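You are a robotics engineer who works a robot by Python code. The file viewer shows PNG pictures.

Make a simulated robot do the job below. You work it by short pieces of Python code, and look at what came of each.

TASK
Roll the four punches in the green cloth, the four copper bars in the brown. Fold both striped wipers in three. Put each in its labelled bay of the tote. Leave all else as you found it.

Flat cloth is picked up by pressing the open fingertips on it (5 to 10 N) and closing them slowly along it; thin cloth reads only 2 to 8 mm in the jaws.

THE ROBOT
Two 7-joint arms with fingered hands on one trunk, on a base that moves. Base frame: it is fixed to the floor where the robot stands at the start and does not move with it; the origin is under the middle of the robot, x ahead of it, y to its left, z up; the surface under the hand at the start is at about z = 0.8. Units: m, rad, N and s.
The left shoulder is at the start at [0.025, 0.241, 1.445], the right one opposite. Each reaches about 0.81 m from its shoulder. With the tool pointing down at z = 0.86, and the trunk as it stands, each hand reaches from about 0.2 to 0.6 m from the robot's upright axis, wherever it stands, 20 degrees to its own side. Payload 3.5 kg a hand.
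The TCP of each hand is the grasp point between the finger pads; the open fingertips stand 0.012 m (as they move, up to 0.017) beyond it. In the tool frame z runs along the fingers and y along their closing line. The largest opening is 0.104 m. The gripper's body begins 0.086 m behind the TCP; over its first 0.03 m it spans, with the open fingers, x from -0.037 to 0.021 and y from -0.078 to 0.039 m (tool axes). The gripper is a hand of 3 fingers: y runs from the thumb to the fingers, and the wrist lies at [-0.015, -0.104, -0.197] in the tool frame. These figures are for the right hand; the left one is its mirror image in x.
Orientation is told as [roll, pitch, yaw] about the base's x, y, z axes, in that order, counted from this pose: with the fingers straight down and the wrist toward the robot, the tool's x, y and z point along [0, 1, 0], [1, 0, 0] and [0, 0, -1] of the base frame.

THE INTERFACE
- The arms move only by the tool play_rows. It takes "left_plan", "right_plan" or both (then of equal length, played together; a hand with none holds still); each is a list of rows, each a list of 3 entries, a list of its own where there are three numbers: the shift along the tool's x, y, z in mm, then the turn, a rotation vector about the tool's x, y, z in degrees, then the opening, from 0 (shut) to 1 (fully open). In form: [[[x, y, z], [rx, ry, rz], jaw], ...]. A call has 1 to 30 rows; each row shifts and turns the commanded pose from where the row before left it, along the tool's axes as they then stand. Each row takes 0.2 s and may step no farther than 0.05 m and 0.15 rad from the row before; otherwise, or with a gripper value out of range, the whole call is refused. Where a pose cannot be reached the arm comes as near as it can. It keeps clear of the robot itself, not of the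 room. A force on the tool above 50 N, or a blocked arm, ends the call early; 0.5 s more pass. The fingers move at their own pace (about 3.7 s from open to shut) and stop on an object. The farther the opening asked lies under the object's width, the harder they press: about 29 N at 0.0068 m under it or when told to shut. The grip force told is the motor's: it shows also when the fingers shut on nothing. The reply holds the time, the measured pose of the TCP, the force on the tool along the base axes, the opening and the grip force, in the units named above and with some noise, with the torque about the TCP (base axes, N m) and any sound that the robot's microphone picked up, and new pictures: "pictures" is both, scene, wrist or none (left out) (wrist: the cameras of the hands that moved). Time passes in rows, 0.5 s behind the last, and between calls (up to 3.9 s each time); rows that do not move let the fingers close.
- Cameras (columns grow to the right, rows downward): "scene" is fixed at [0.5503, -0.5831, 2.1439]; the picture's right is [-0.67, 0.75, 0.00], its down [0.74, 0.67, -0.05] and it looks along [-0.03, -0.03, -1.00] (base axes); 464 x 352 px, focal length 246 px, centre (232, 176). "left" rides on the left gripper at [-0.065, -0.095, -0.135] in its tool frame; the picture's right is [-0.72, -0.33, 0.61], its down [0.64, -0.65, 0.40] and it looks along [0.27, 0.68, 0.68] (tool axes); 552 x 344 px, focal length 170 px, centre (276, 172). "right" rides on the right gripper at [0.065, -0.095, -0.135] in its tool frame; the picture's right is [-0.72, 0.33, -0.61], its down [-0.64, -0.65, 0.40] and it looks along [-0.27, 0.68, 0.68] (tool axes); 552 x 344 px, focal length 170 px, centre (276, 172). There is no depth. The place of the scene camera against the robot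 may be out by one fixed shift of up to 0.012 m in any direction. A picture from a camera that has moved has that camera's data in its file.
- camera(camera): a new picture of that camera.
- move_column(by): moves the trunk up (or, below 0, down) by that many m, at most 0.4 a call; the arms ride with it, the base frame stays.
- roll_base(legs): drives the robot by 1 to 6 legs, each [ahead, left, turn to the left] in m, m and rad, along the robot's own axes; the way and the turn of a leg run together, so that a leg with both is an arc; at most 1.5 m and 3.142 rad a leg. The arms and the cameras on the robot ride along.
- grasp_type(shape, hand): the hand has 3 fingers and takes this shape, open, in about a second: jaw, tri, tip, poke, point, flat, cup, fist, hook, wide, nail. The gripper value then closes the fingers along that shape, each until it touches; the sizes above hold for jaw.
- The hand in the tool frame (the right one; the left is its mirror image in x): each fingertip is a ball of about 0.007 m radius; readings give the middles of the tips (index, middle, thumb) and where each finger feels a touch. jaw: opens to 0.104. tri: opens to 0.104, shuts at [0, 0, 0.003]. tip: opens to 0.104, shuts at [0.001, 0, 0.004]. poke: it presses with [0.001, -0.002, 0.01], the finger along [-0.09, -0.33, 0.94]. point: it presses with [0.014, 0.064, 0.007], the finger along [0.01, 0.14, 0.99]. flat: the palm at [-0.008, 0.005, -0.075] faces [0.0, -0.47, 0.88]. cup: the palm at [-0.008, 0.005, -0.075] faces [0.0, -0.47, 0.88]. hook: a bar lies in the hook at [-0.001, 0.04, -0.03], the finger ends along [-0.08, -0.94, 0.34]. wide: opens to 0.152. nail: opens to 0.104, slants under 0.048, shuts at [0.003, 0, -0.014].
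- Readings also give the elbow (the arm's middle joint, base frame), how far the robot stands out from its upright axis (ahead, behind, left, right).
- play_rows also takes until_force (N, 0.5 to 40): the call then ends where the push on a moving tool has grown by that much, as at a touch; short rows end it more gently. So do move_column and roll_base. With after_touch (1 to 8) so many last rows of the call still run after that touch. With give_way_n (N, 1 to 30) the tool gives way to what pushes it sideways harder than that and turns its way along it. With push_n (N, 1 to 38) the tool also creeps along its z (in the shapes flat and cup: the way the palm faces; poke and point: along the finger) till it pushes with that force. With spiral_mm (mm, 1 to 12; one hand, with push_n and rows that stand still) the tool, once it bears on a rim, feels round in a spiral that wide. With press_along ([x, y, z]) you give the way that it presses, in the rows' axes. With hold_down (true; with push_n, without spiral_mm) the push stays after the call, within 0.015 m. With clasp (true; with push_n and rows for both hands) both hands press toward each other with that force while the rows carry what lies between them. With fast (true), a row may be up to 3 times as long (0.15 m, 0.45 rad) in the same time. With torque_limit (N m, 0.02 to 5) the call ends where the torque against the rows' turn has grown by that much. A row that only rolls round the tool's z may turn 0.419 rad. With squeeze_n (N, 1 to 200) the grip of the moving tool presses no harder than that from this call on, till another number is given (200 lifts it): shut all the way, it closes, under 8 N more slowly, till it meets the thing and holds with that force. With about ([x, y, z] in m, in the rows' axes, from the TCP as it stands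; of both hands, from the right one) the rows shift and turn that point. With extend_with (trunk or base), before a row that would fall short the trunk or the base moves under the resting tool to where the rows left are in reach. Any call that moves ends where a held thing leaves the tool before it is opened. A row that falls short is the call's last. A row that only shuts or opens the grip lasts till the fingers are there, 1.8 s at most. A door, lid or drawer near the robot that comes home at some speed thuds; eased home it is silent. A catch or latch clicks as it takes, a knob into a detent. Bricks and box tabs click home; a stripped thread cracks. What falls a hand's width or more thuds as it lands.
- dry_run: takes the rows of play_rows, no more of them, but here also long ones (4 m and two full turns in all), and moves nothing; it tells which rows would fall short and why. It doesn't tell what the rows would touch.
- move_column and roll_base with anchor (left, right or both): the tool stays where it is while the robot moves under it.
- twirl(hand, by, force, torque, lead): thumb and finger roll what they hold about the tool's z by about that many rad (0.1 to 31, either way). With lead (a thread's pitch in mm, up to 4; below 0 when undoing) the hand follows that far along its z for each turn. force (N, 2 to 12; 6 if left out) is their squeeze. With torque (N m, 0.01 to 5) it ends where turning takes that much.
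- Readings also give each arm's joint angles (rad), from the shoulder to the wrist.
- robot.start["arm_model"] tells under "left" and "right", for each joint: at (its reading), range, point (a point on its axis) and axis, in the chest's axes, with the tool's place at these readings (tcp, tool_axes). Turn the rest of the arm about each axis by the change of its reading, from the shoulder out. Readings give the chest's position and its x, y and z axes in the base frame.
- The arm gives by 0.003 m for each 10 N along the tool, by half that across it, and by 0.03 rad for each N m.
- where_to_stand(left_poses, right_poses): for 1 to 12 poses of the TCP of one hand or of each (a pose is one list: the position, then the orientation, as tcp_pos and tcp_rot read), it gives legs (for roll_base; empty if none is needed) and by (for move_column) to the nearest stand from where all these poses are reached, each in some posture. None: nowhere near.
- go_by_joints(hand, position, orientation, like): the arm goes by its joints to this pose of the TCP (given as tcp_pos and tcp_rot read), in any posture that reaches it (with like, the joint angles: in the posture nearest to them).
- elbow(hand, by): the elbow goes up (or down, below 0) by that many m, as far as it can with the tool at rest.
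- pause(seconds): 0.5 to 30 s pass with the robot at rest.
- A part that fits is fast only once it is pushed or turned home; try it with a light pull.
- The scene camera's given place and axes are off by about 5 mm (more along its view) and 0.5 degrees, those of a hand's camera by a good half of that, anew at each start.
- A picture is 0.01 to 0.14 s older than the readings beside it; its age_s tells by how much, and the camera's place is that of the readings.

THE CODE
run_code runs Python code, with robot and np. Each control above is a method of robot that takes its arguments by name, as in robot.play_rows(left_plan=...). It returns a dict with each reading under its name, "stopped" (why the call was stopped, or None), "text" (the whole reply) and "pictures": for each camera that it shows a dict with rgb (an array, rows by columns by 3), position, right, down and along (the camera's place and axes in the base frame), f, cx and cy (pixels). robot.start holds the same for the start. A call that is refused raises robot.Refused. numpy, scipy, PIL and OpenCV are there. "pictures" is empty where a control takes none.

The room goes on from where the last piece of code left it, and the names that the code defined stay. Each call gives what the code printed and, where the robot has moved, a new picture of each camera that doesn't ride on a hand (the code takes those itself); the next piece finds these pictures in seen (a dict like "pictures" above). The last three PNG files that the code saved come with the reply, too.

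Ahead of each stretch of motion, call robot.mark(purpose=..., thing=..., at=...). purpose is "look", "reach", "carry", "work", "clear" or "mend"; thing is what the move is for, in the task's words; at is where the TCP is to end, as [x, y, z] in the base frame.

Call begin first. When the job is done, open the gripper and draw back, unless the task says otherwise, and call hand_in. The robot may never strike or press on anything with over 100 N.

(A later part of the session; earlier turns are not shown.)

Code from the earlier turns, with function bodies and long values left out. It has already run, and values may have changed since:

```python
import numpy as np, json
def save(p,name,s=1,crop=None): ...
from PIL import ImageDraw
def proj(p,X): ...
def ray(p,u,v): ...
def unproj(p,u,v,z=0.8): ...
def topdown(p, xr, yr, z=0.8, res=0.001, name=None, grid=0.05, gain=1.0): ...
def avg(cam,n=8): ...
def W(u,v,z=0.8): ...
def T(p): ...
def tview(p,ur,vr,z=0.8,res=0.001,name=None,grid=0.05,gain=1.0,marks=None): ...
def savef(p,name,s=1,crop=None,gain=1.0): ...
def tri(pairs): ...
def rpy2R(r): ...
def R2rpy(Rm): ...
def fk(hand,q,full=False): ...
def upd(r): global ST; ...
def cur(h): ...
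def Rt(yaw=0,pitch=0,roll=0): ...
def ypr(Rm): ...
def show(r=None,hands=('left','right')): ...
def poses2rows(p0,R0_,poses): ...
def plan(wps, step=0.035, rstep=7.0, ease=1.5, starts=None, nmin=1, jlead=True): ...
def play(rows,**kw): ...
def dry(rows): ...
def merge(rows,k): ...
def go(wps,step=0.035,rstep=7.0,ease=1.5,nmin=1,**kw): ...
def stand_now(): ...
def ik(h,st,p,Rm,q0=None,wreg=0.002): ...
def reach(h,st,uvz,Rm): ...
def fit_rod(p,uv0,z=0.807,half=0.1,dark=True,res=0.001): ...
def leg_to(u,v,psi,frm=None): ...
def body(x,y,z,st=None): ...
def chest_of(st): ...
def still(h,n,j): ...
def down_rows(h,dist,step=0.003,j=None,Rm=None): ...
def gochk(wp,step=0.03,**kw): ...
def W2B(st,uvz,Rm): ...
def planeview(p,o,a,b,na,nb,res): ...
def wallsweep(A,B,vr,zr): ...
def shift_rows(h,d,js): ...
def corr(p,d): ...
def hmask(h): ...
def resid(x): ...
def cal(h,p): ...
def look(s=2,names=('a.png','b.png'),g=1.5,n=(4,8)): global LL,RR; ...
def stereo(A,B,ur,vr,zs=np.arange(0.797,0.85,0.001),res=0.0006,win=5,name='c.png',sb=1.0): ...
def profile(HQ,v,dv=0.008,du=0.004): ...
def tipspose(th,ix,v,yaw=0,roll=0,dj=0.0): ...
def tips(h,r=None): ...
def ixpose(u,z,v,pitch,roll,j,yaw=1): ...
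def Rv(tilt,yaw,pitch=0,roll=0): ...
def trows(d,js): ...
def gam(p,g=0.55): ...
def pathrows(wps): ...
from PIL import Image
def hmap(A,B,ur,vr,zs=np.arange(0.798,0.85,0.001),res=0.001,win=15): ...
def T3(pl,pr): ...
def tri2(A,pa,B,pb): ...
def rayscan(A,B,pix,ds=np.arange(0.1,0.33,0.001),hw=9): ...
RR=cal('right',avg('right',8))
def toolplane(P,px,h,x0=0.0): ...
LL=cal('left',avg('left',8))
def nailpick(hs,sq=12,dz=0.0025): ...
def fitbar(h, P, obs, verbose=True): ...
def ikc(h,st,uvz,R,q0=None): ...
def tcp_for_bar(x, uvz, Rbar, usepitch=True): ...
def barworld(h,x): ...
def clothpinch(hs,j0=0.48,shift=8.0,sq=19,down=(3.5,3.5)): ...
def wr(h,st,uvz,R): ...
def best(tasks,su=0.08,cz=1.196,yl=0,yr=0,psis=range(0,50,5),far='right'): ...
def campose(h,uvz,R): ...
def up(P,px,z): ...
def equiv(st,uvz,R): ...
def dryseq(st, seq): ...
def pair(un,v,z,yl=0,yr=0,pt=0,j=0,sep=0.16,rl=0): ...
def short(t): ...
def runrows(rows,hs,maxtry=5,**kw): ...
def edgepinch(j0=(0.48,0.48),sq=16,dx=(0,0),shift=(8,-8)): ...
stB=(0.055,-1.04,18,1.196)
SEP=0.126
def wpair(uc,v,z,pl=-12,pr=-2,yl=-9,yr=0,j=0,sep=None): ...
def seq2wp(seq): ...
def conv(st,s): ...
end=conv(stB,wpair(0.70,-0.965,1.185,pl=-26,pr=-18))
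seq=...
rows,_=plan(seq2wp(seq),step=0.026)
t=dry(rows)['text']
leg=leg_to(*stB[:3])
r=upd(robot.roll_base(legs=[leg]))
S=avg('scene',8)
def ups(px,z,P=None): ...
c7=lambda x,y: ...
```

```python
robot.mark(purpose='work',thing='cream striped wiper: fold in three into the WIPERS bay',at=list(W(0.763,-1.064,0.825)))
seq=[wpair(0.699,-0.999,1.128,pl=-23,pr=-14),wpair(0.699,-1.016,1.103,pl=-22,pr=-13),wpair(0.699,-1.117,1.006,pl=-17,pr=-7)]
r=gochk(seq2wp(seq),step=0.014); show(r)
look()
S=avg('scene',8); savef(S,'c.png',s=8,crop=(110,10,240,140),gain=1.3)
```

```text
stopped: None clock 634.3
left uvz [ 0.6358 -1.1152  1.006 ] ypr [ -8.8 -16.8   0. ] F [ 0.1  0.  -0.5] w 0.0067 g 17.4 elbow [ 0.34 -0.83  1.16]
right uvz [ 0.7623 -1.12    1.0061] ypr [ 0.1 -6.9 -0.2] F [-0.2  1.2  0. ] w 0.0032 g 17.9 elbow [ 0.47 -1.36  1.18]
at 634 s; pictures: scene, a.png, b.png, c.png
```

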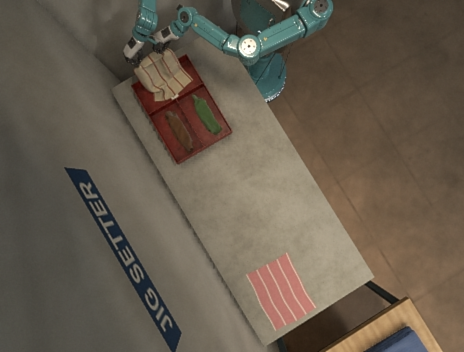

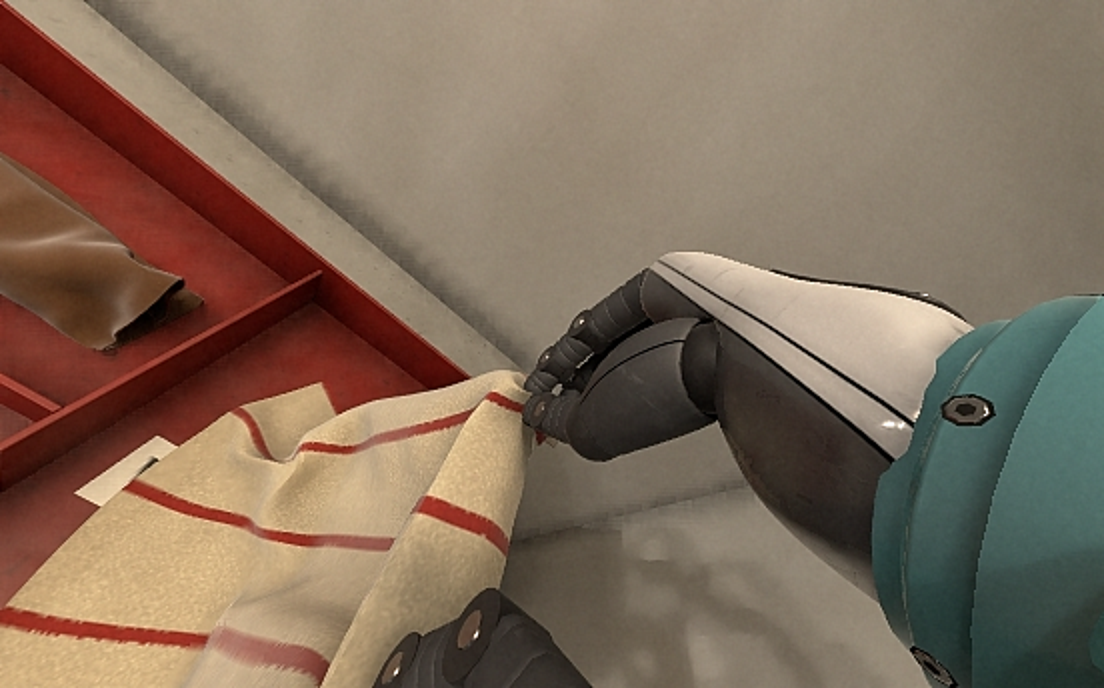

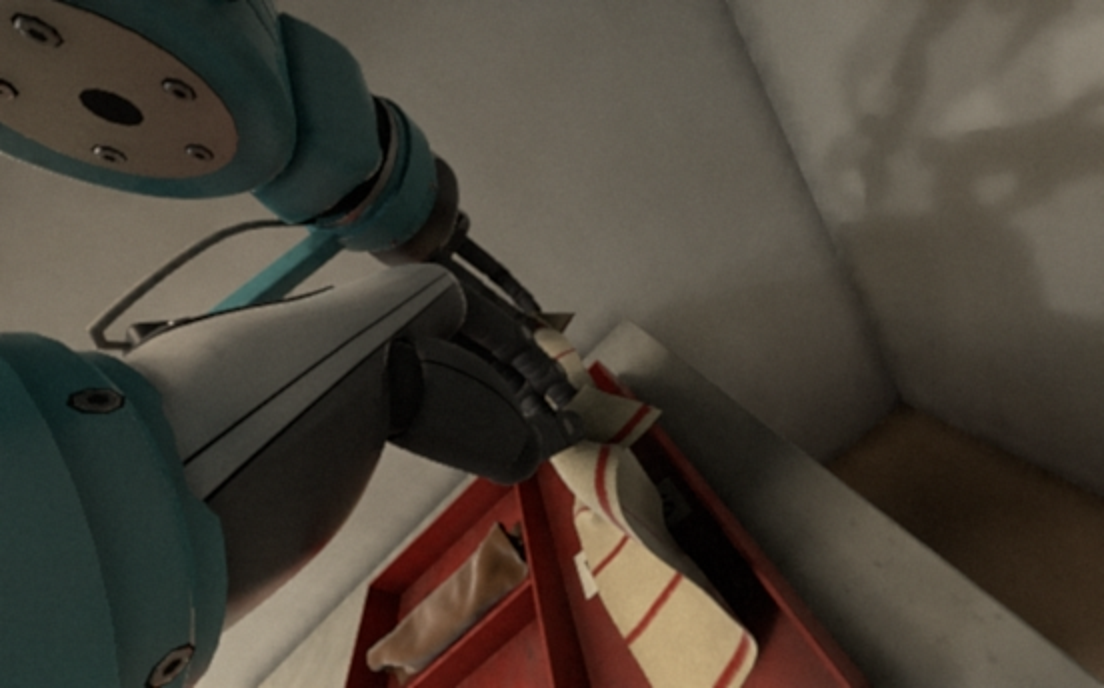

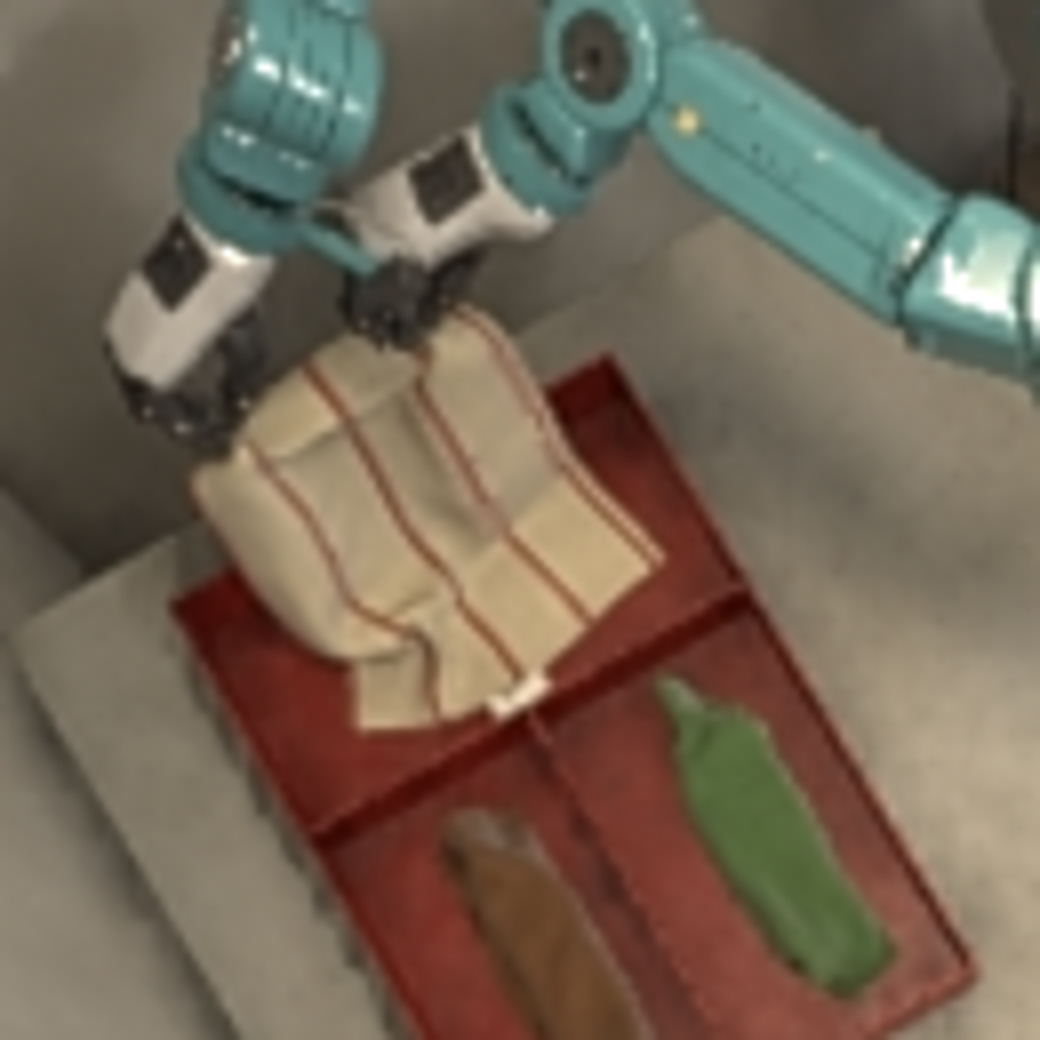

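```python
tview(RR,(0.52,0.90),(-1.18,-0.92),z=0.805,res=0.0004,name='a.png',gain=1.0,grid=0.02)
tview(LL,(0.52,0.90),(-1.18,-0.92),z=0.805,res=0.0004,name='b.png',gain=1.6,grid=0.02)
tview(S,(0.52,0.90),(-1.28,-0.92),z=0.805,res=0.0005,name='c.png',gain=1.3,grid=0.02)
print(T(RR['position']),T(LL['position']))
```

```text
[ 0.65206512 -1.0564337   1.12317841] [ 0.5011312  -1.15943206  1.10534866]
at 634 s; pictures: a.png, b.png, c.png
```

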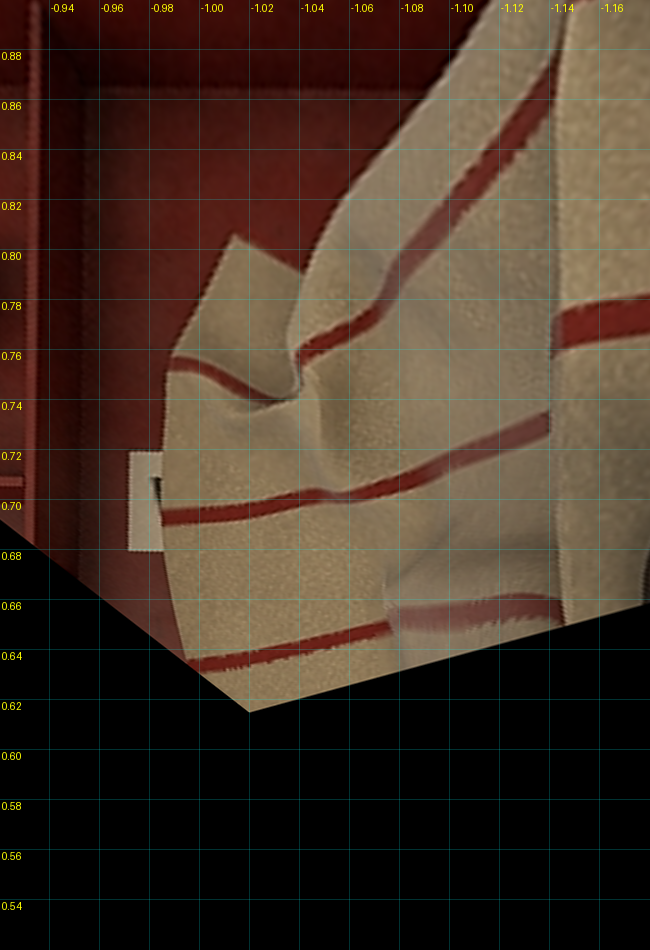

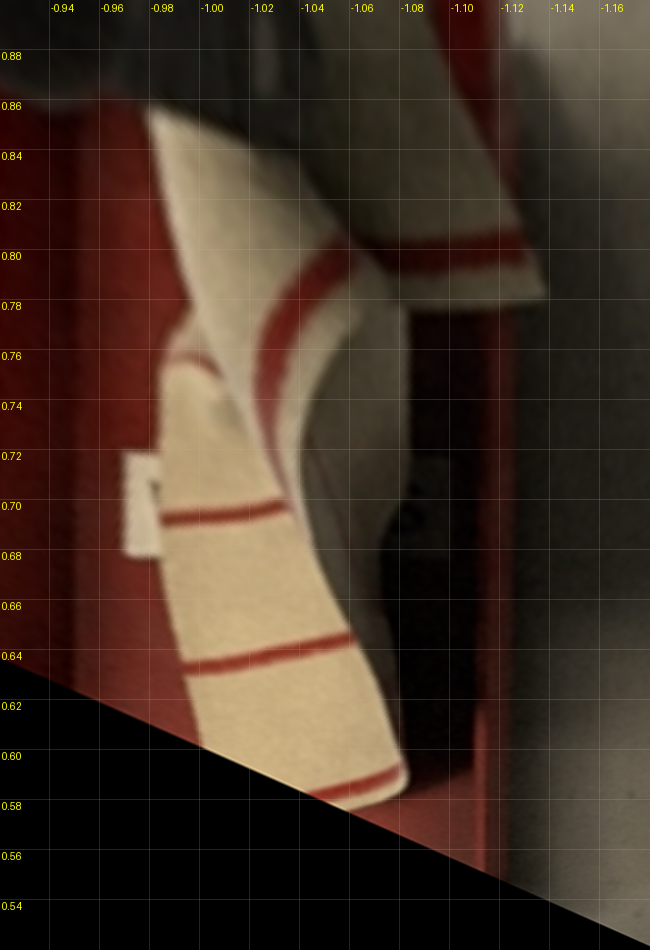

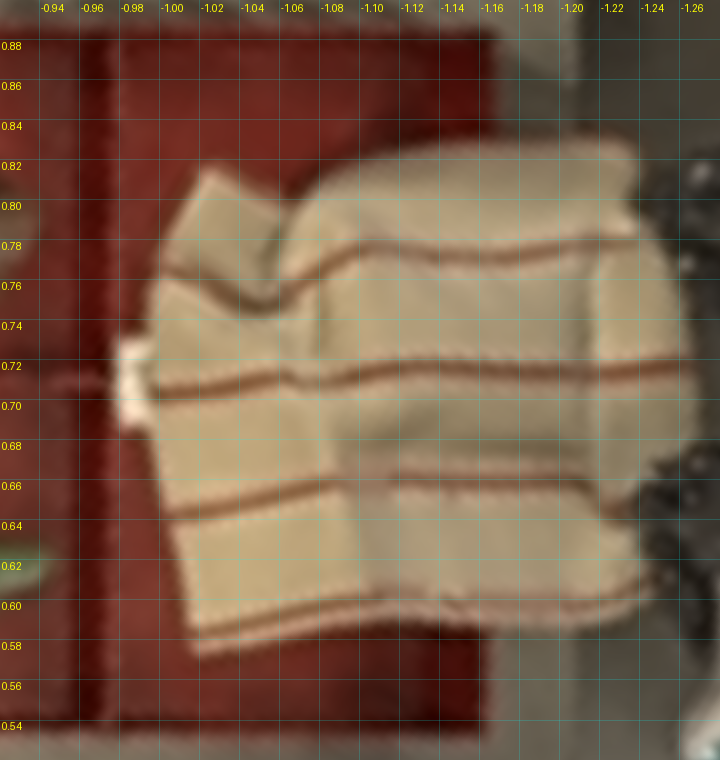

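```python
look()
```

```text
at 634 s; pictures: a.png, b.png
```

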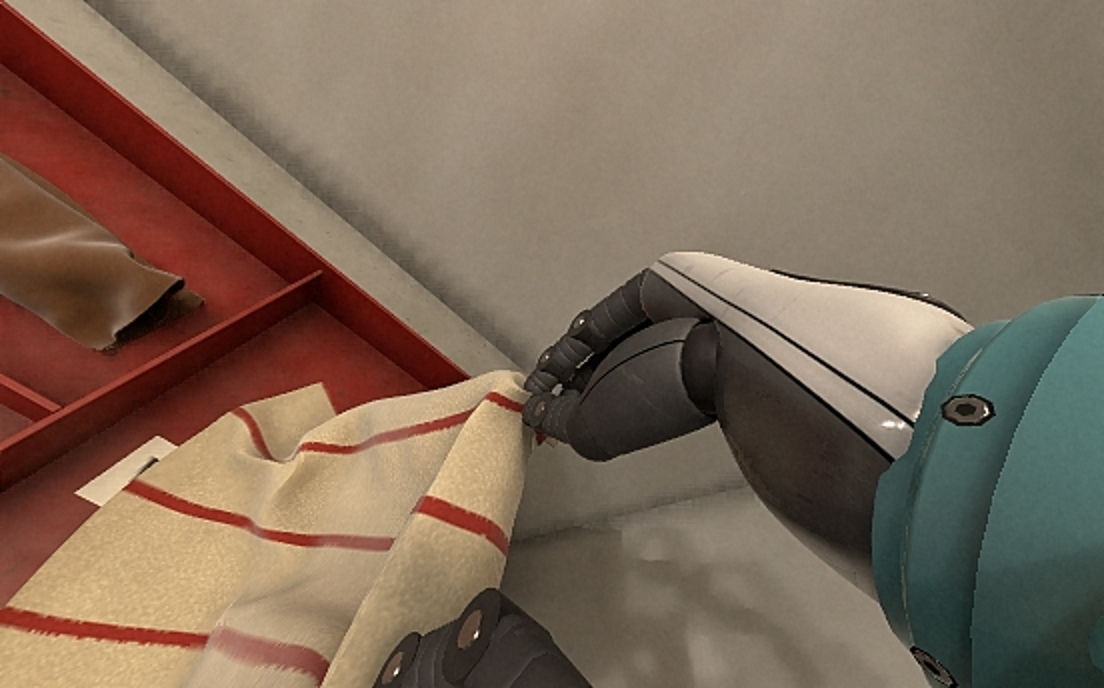

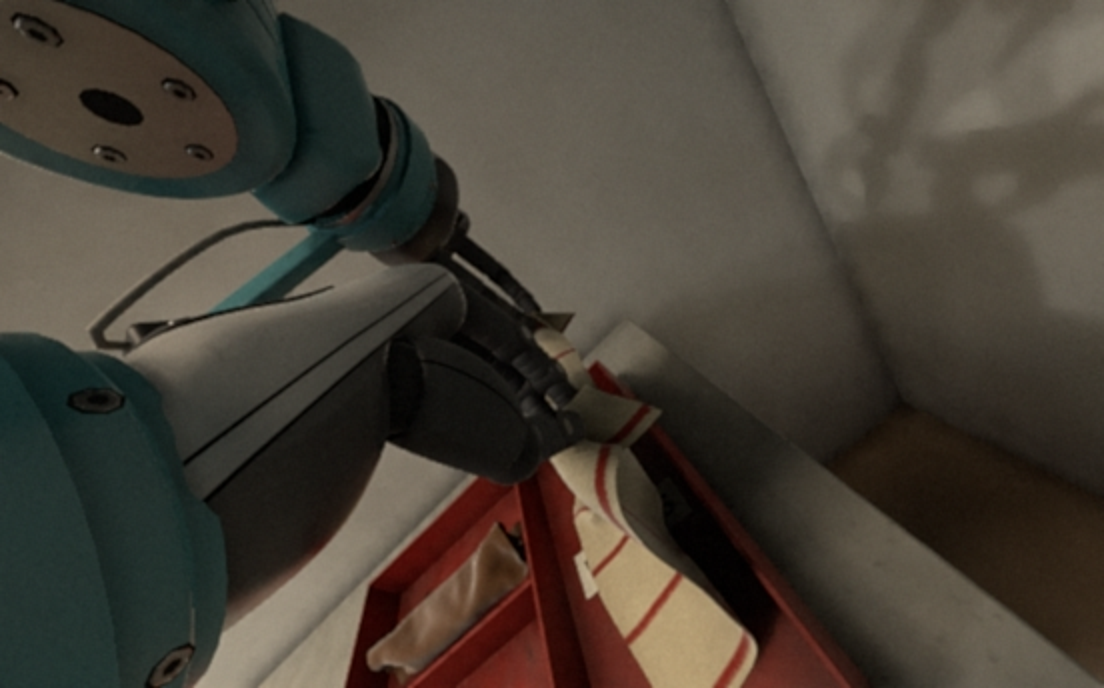

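```python
tview(RR,(0.52,0.90),(-1.16,-0.92),z=0.805,res=0.0005,name='a.png',gain=1.5)
tview(LL,(0.52,0.90),(-1.16,-0.92),z=0.805,res=0.0005,name='b.png',gain=2.2)
S=avg('scene',8)
tview(S,(0.45,0.95),(-1.25,-0.85),z=0.81,res=0.0007,name='c.png',gain=1.3)
show()
```

```text
left uvz [ 0.6358 -1.1152  1.006 ] ypr [ -8.8 -16.8   0. ] F [ 0.1  0.  -0.5] w 0.0067 g 17.4 elbow [ 0.34 -0.83  1.16]
right uvz [ 0.7623 -1.12    1.0061] ypr [ 0.1 -6.9 -0.2] F [-0.2  1.2  0. ] w 0.0032 g 17.9 elbow [ 0.47 -1.36  1.18]
at 634 s; pictures: a.png, b.png, c.png
```

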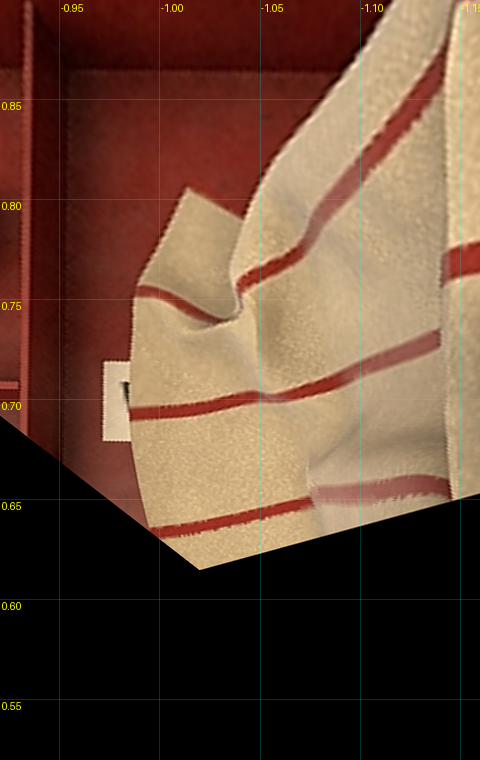

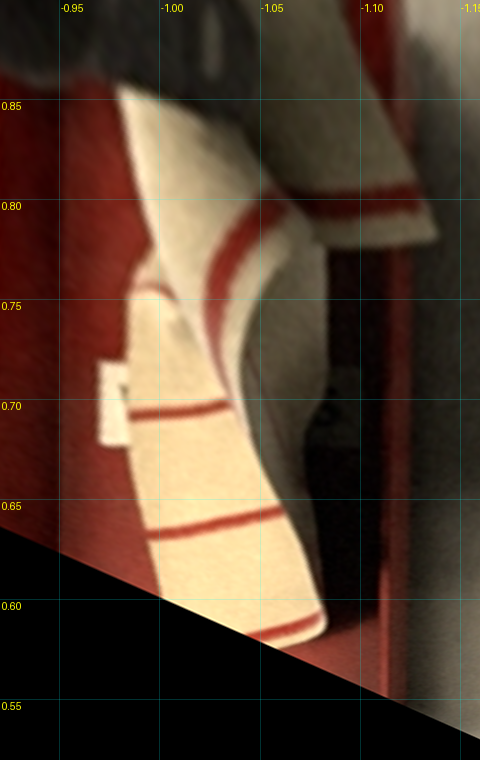

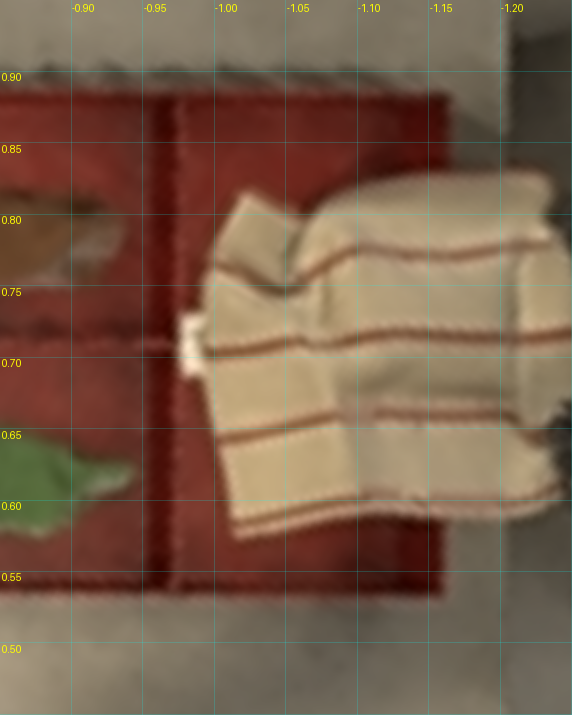

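```python
robot.mark(purpose='work',thing='cream striped wiper',at=list(W(0.699,-1.16,0.985)))
r=gochk(seq2wp([wpair(0.699,-1.160,0.985,pl=-16,pr=-6)]),step=0.014)
show(r)
look(names=None)
savef(RR,'a.png',2,None,1.5); savef(LL,'b.png',2,None,2.0)
S=avg('scene',8)
tview(S,(0.45,0.95),(-1.25,-0.85),z=0.81,res=0.0007,name='c.png',gain=1.3)
```

```text
Traceback (most recent call last):
  File "code161", line 3, in <module>
    r=gochk(seq2wp([wpair(0.699,-1.160,0.985,pl=-16,pr=-6)]),step=0.014)
  File "code19", line 4, in gochk
    if not t.startswith('every'): raise RuntimeError(t)
                                  ^^^^^^^^^^^^^^^^^^^^^
RuntimeError: left hand would fall short: row 4, 5 (row 4: joint 2 at its end (1 is at the shoulder); short by 0.004 m and 0.0 rad; the last pose is in reach with the trunk moved by -0.2 m; with extend_with the robot looks for a place from which the rows are in reach)
left fingertips at the last pose, as now bent (base frame): [[0.272, -1.302, 0.984], [0.28, -1.287, 0.984], [0.262, -1.292, 0.982]]
right fingertips at the last pose, as now bent (base frame): [[0.396, -1.33, 0.983], [0.388, -1.346, 0.983], [0.383, -1.331, 0.984]]
at 634 s; pictures: scene
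```

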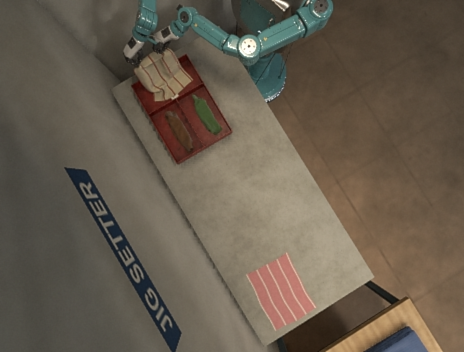

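```python
for v,z,yl,pl in [(-1.16,0.985,-15,-16),(-1.16,0.985,-20,-16),(-1.15,0.985,-9,-16),(-1.15,0.985,-14,-16),(-1.155,0.985,-14,-14)]:
    rows,_=plan(seq2wp([wpair(0.699,v,z,pl=pl,pr=-6,yl=yl)]),step=0.014)
    print(v,z,yl,pl,dry(rows)['text'].split('\n')[0][:150])
```

```text
-1.16 0.985 -15 -16 every row is in reach
-1.16 0.985 -20 -16 every row is in reach
-1.15 0.985 -9 -16 every row is in reach
-1.15 0.985 -14 -16 every row is in reach
-1.155 0.985 -14 -14 every row is in reach
at 634 s; pictures: scene
```

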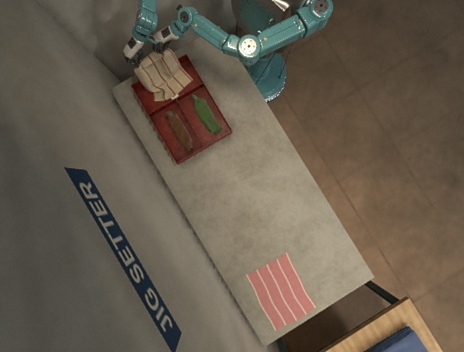

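```python
robot.mark(purpose='work',thing='cream striped wiper',at=list(W(0.699,-1.155,0.985)))
r=gochk(seq2wp([wpair(0.699,-1.155,0.985,pl=-16,pr=-6,yl=-13)]),step=0.014)
show(r)
look(names=None)
savef(RR,'a.png',2,None,1.5); savef(LL,'b.png',2,None,2.0)
S=avg('scene',8)
tview(S,(0.45,0.95),(-1.25,-0.85),z=0.81,res=0.0007,name='c.png',gain=1.3)
```

```text
stopped: None clock 635.9
left uvz [ 0.6359 -1.1529  0.9852] ypr [-13.2 -16.4   0.3] F [-0.5  0.3 -0.7] w 0.0067 g 18.0 elbow [ 0.34 -0.87  1.15]
right uvz [ 0.7612 -1.1569  0.9846] ypr [ 0.1 -6.2  0.3] F [0.2 0.6 0. ] w 0.0032 g 18.2 elbow [ 0.46 -1.39  1.18]
at 636 s; pictures: scene, a.png, b.png, c.png
```

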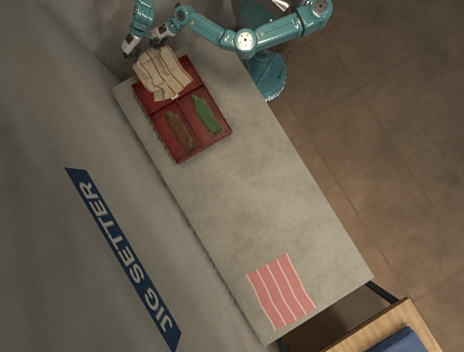

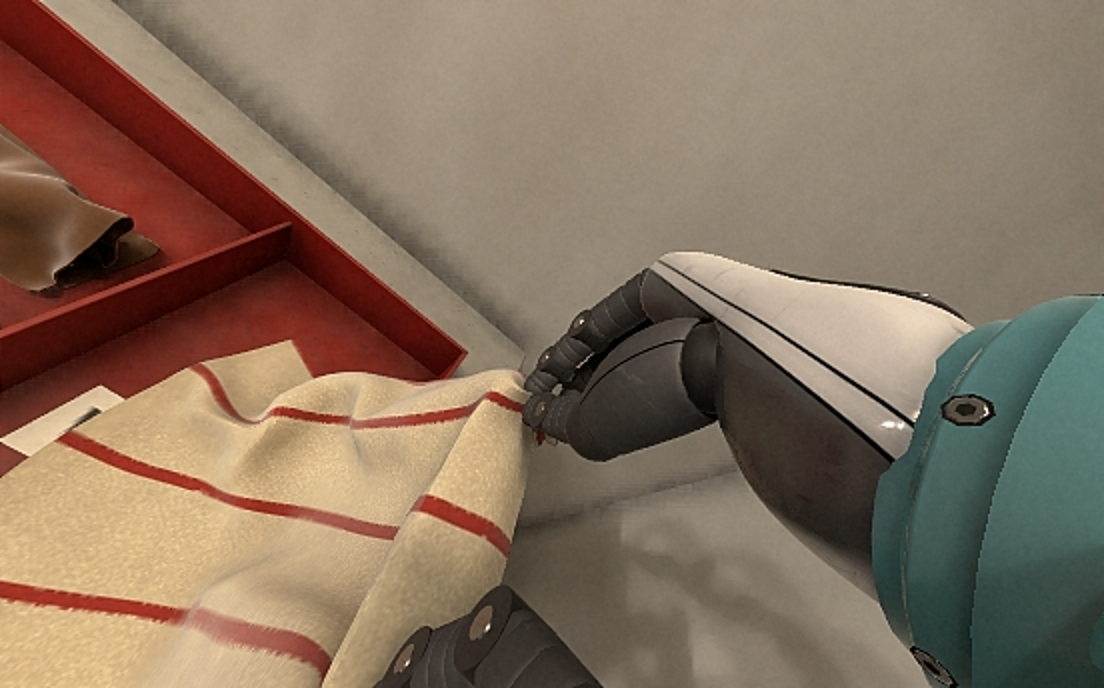

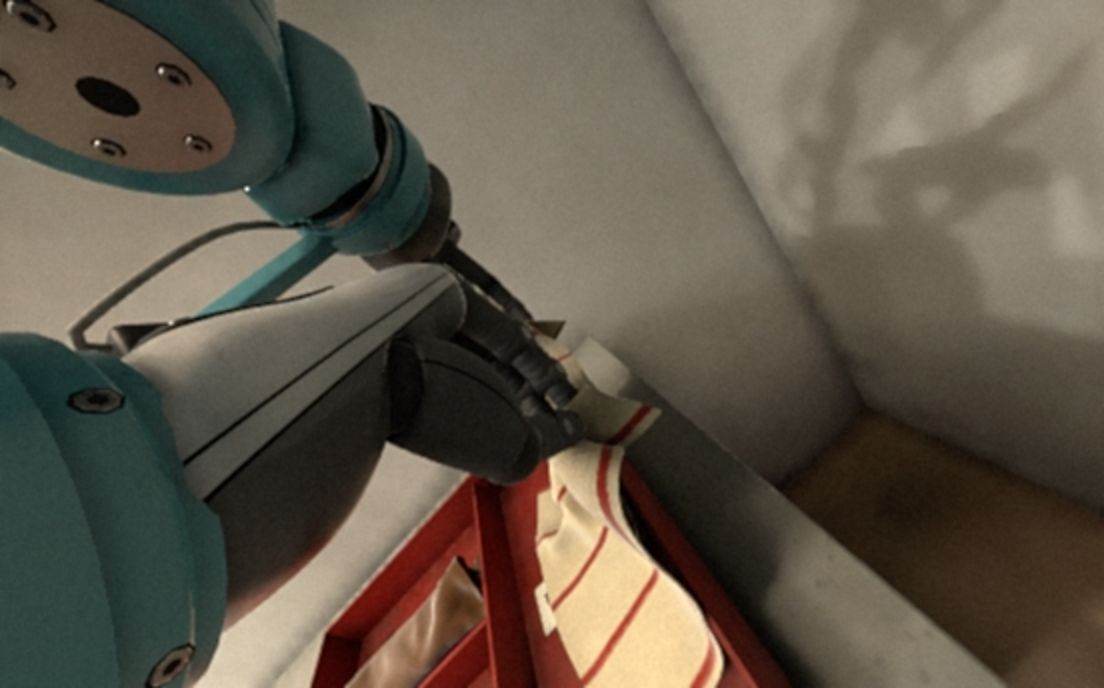

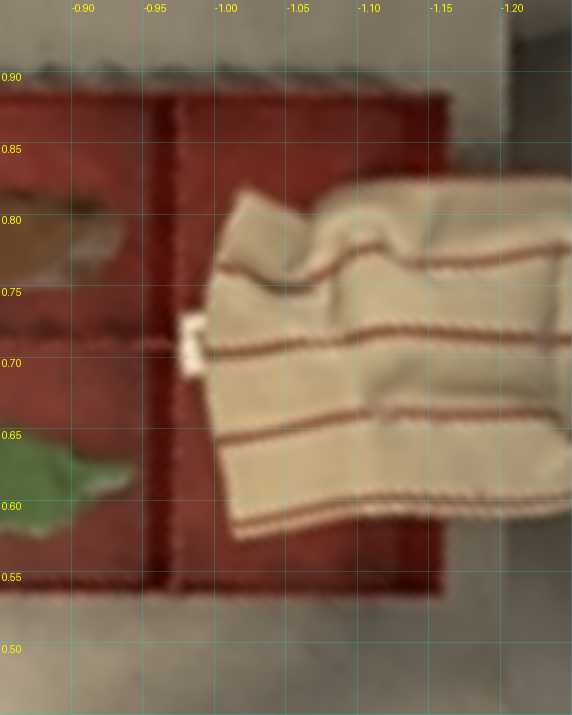

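```python
def look3(vr=(-1.25,-0.85)):
    global S
    look(names=None)
    savef(RR,'a.png',2,None,1.5); savef(LL,'b.png',2,None,2.0)
    S=avg('scene',8)
    tview(S,(0.45,0.95),vr,z=0.81,res=0.0007,name='c.png',gain=1.3)
robot.mark(purpose='mend',thing='cream striped wiper',at=list(W(0.699,-1.145,1.03)))
r=gochk(seq2wp([wpair(0.699,-1.145,1.03,pl=-18,pr=-8,yl=-13)]),step=0.014)
show(r)
look3()
```

```text
stopped: None clock 637.3
left uvz [ 0.6367 -1.1432  1.0299] ypr [-13.1 -17.6  -0.1] F [-0.5  0.7 -1.4] w 0.0067 g 18.3 elbow [ 0.34 -0.85  1.17]
right uvz [ 0.7622 -1.1465  1.0303] ypr [-0.2 -7.8 -0.2] F [ 0.   0.2 -0.4] w 0.003 g 18.2 elbow [ 0.46 -1.38  1.19]
at 638 s; pictures: scene, a.png, b.png, c.png
```

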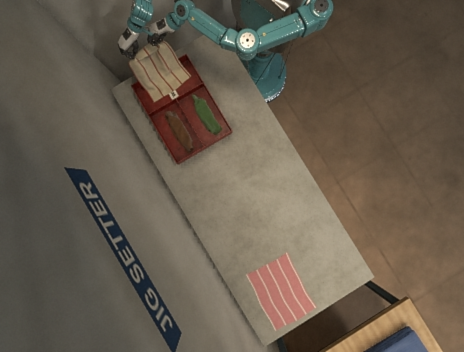

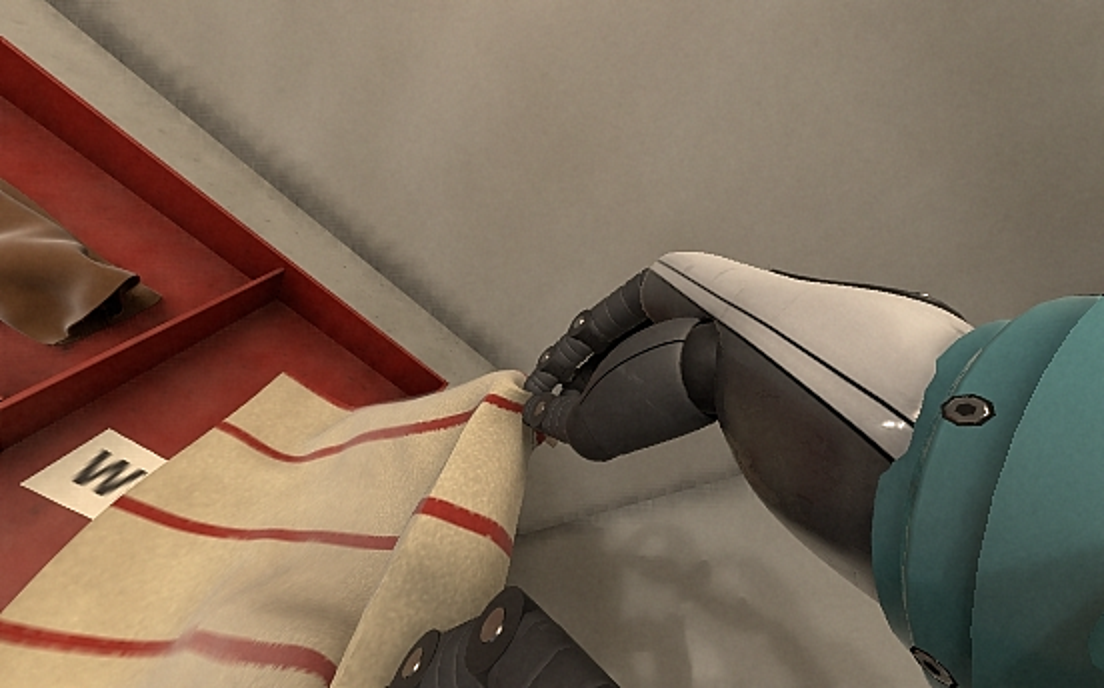

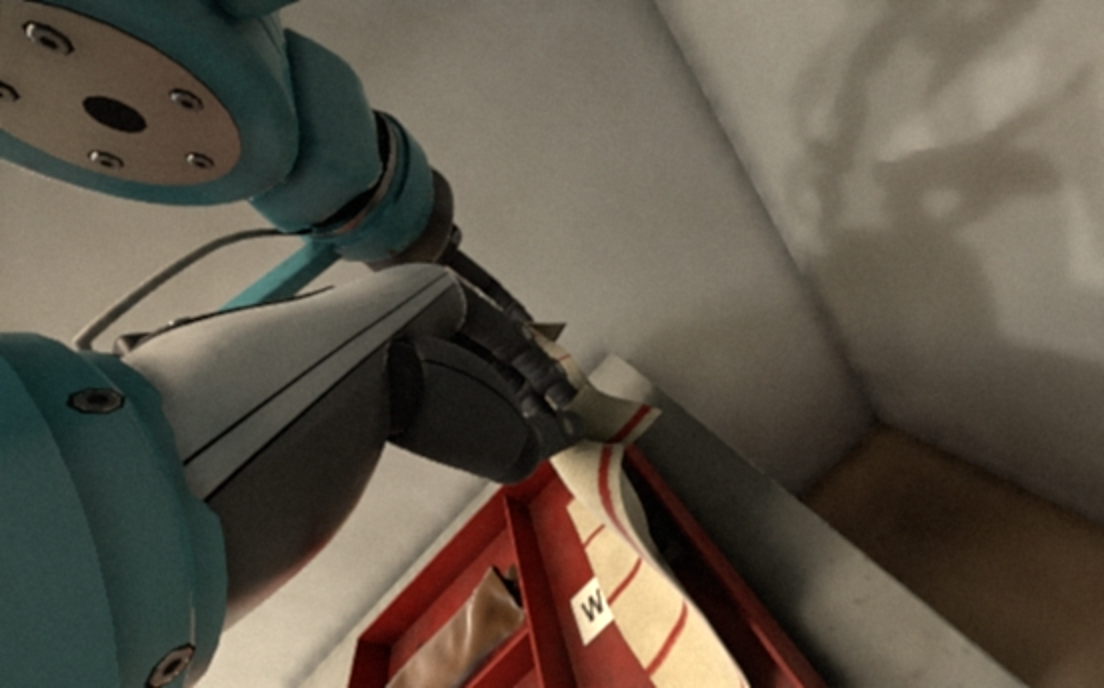

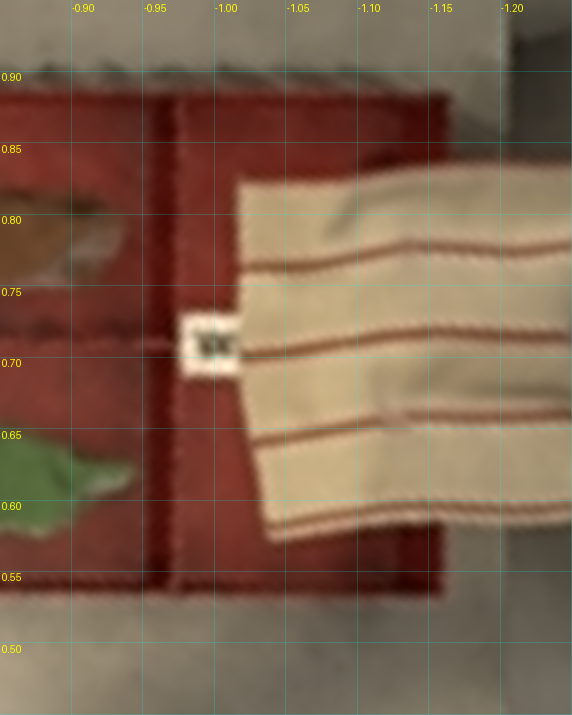

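```python
from scipy.optimize import minimize
def simfold(path,v0,Lg=0.02,L=0.305,ds=0.005,floor=0.803,wall=-1.121,th=0.005,mu=0.6,clamp=np.radians(150),kc=0.3,sub=0.006,verbose=False):
    # lengths in cm inside
    N=int(round(L/ds)); d=ds*100; lg=Lg*100; t=th*100
    x0=np.array([v0*100,0.0])
    def pos(a): return np.vstack([x0,x0+np.cumsum(d*np.c_[np.cos(a),np.sin(a)],0)])
    tg0=np.array([path[0][0]*100,(path[0][1]-floor)*100])
    s=(np.arange(N)+0.5)/N
    a=np.pi-(np.pi/2-0.2)*np.clip((s-0.12)/0.2,0,1)
    I,J=np.triu_indices(N+1,5)
    prev=None; fr=np.zeros(N+1); out=[]
    def E(a,tg):
        P=pos(a); G=np.zeros_like(P)
        da=np.diff(a); e=0.5*lg**3*np.sum(da**2)/d; ga=np.zeros(N); ga[1:]+=lg**3*da/d; ga[:-1]-=lg**3*da/d
        e+=0.5*kc*lg**3/d*(a[-1]-clamp)**2; ga[-1]+=kc*lg**3/d*(a[-1]-clamp)
        e+=d*P[:,1].sum(); G[:,1]+=d
        m=np.minimum(P[:,1],0); e+=0.5*20*np.sum(m**2); G[:,1]+=20*m
        w=np.minimum(P[:,0]-wall*100,0)*(P[:,1]<(0.86-floor)*100); e+=0.5*20*np.sum(w**2); G[:,0]+=20*w
        q=P[-1]-tg; e+=0.5*200*q@q; G[-1]+=200*q
        D=P[I]-P[J]; r=np.hypot(D[:,0],D[:,1]); k=np.where(r<t*1.3)[0]
        c=np.zeros(N+1)
        if len(k):
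            pen=t*1.3-r[k]; e+=0.5*30*np.sum(pen**2); f=-30*pen[:,None]*D[k]/r[k,None]
            np.add.at(G,I[k],f); np.add.at(G,J[k],-f); np.add.at(c,J[k],30*pen)
        if prev is not None:
            dx=P[:,0]-prev[:,0]; rr=np.sqrt(dx**2+0.02**2); e+=np.sum(fr*rr); G[:,0]+=fr*dx/rr
        Gs=np.cumsum(G[::-1],0)[::-1][1:]
        ga+=d*(-np.sin(a)*Gs[:,0]+np.cos(a)*Gs[:,1])
        E.c=c
        return e,ga
    pts=[np.array(path[0])]; idx=[0]
    for p in path[1:]:
        p=np.array(p); n=int(np.ceil(np.linalg.norm(p-pts[-1])/sub)); b=pts[-1].copy()
        pts+=[b+(p-b)*(i+1)/n for i in range(n)]; idx.append(len(pts)-1)
    for i,p in enumerate(pts):
        tg=np.array([p[0]*100,(p[1]-floor)*100])
        a=minimize(E,a,args=(tg,),jac=True,method='L-BFGS-B',options=dict(maxiter=600,maxcor=30)).x
        E(a,tg); prev=pos(a); fr=mu*E.c
        if i in idx: out.append(prev/100+[0,floor])
    return out
def drawfold(outs,name,sc=3000):
    I=Image.new('RGB',(900*len(outs)//1 if len(outs)<2 else 620*len(outs),800),'white'); d=ImageDraw.Draw(I)
    for k,out in enumerate(outs):
        f=lambda v,z:(k*620+(-0.945-v)*2900,790-(z-0.8)*2900)
        for v in np.arange(-0.96,-1.15,-0.02): d.line([f(v,0.8),f(v,1.06)],fill=(220,220,220)); d.text(f(v,1.06),f'{v:.2f}',fill='black')
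        for z in np.arange(0.8,1.06,0.02): d.line([f(-0.945,z),f(-1.15,z)],fill=(220,220,220))
        d.line([f(-1.122,0.8),f(-1.122,0.86)],fill='red',width=3)
        for i,P in enumerate(out): d.line([f(*p) for p in P],fill=['black','blue','green','orange','purple','brown','red'][i%7],width=2)
    I.save(name)
import time; t0=time.time()
path=[(-1.145,1.03),(-1.125,0.998),(-1.07,0.945),(-1.01,0.896),(-1.04,0.85),(-1.07,0.832)]
outs=[simfold(path,-1.012,Lg=lg) for lg in (0.012,0.02)]
drawfold(outs,'a.png'); print(time.time()-t0)
```

```text
0.7555580139160156
at 638 s; pictures: a.png
```

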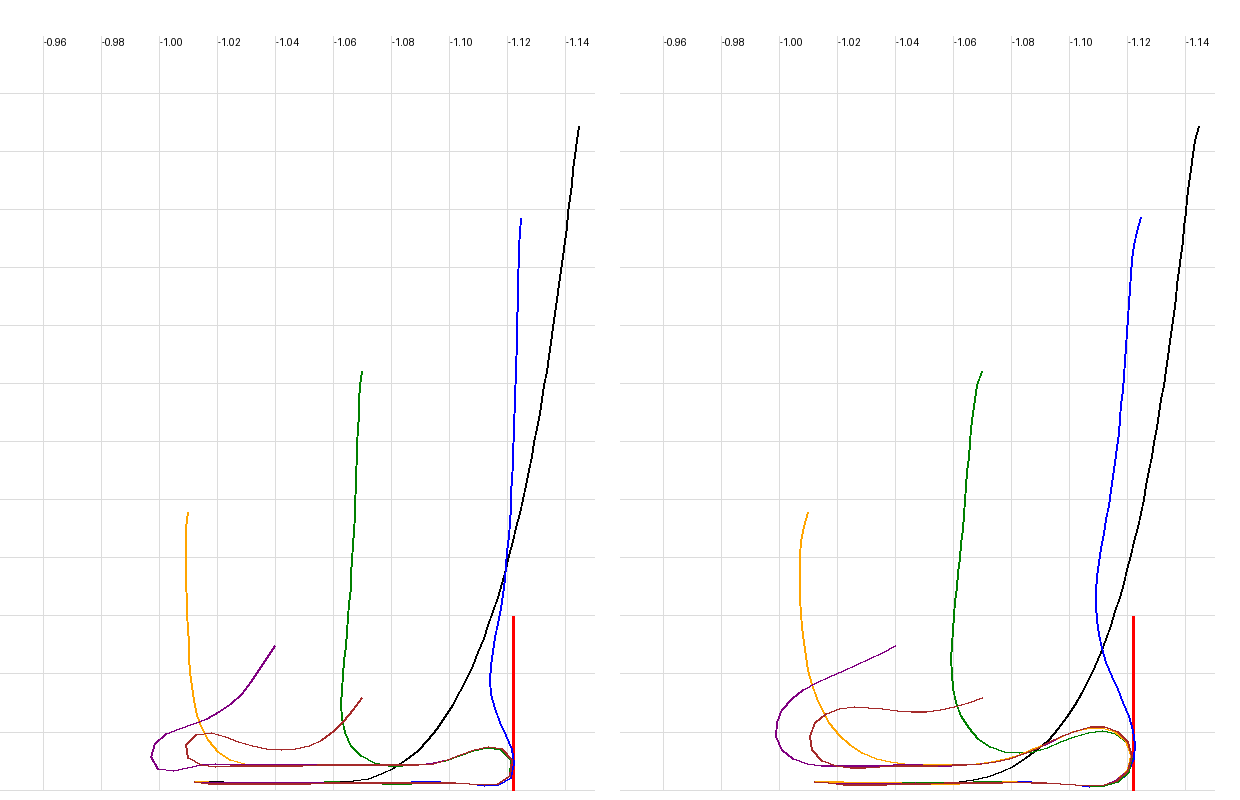

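```python
pA=[(-1.145,1.03),(-1.11,1.018),(-1.07,0.995),(-1.03,0.955),(-0.995,0.90),(-1.03,0.862),(-1.068,0.83)]
pB=[(-1.145,1.03),(-1.11,1.012),(-1.07,0.98),(-1.03,0.935),(-1.0,0.89),(-1.03,0.858),(-1.068,0.83)]
outs=[simfold(p,-1.012,Lg=lg) for p in (pA,pB) for lg in (0.015,)]+[simfold(pB,-1.012,Lg=0.022)]
drawfold(outs,'a.png')
```

```text
at 638 s; pictures: a.png
```

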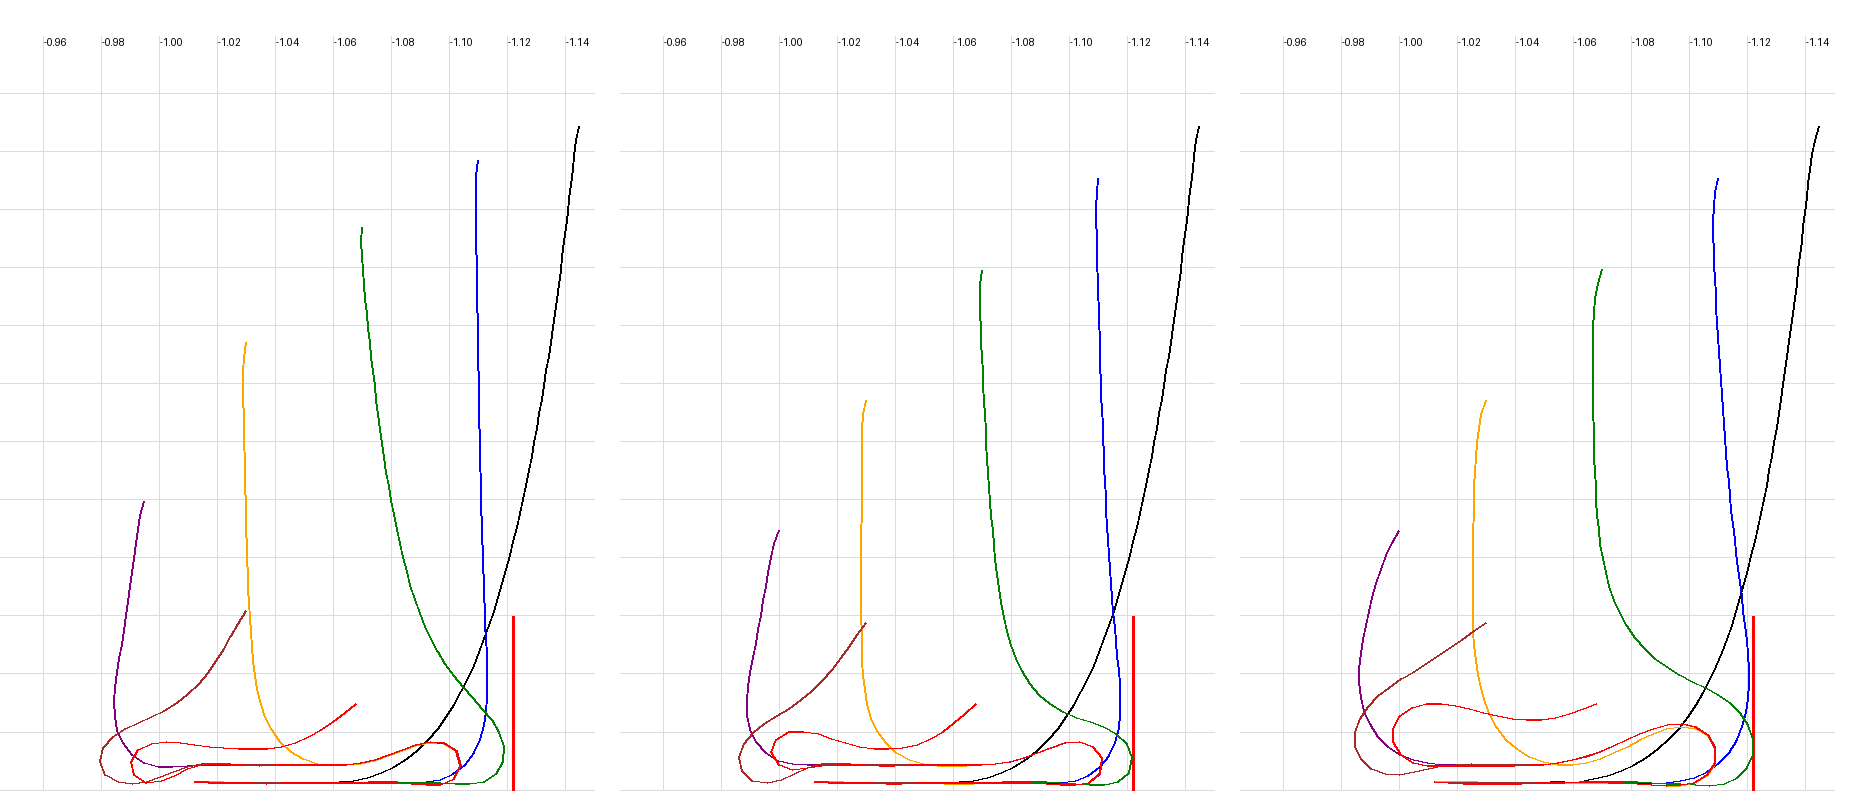

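```python
robot.mark(purpose='work',thing='cream striped wiper',at=list(W(0.699,-1.043,0.93)))
seq=[wpair(0.699,-1.12,1.01,pl=-17,pr=-7,yl=-12),wpair(0.699,-1.082,0.976,pl=-15,pr=-5,yl=-10),wpair(0.699,-1.043,0.93,pl=-13,pr=-3)]
r=gochk(seq2wp(seq),step=0.014)
show(r)
look3()
```

```text
stopped: None clock 640.6
left uvz [ 0.6363 -1.0405  0.9293] ypr [ -8.9 -13.4  -0.1] F [ 0.2  0.5 -0.7] w 0.0067 g 17.4 elbow [ 0.34 -0.77  1.12]
right uvz [ 0.7626 -1.0453  0.9298] ypr [ 0.1 -3.2 -0.1] F [-0.2  0.8  0.7] w 0.003 g 17.6 elbow [ 0.48 -1.28  1.15]
at 641 s; pictures: scene, a.png, b.png, c.png
```

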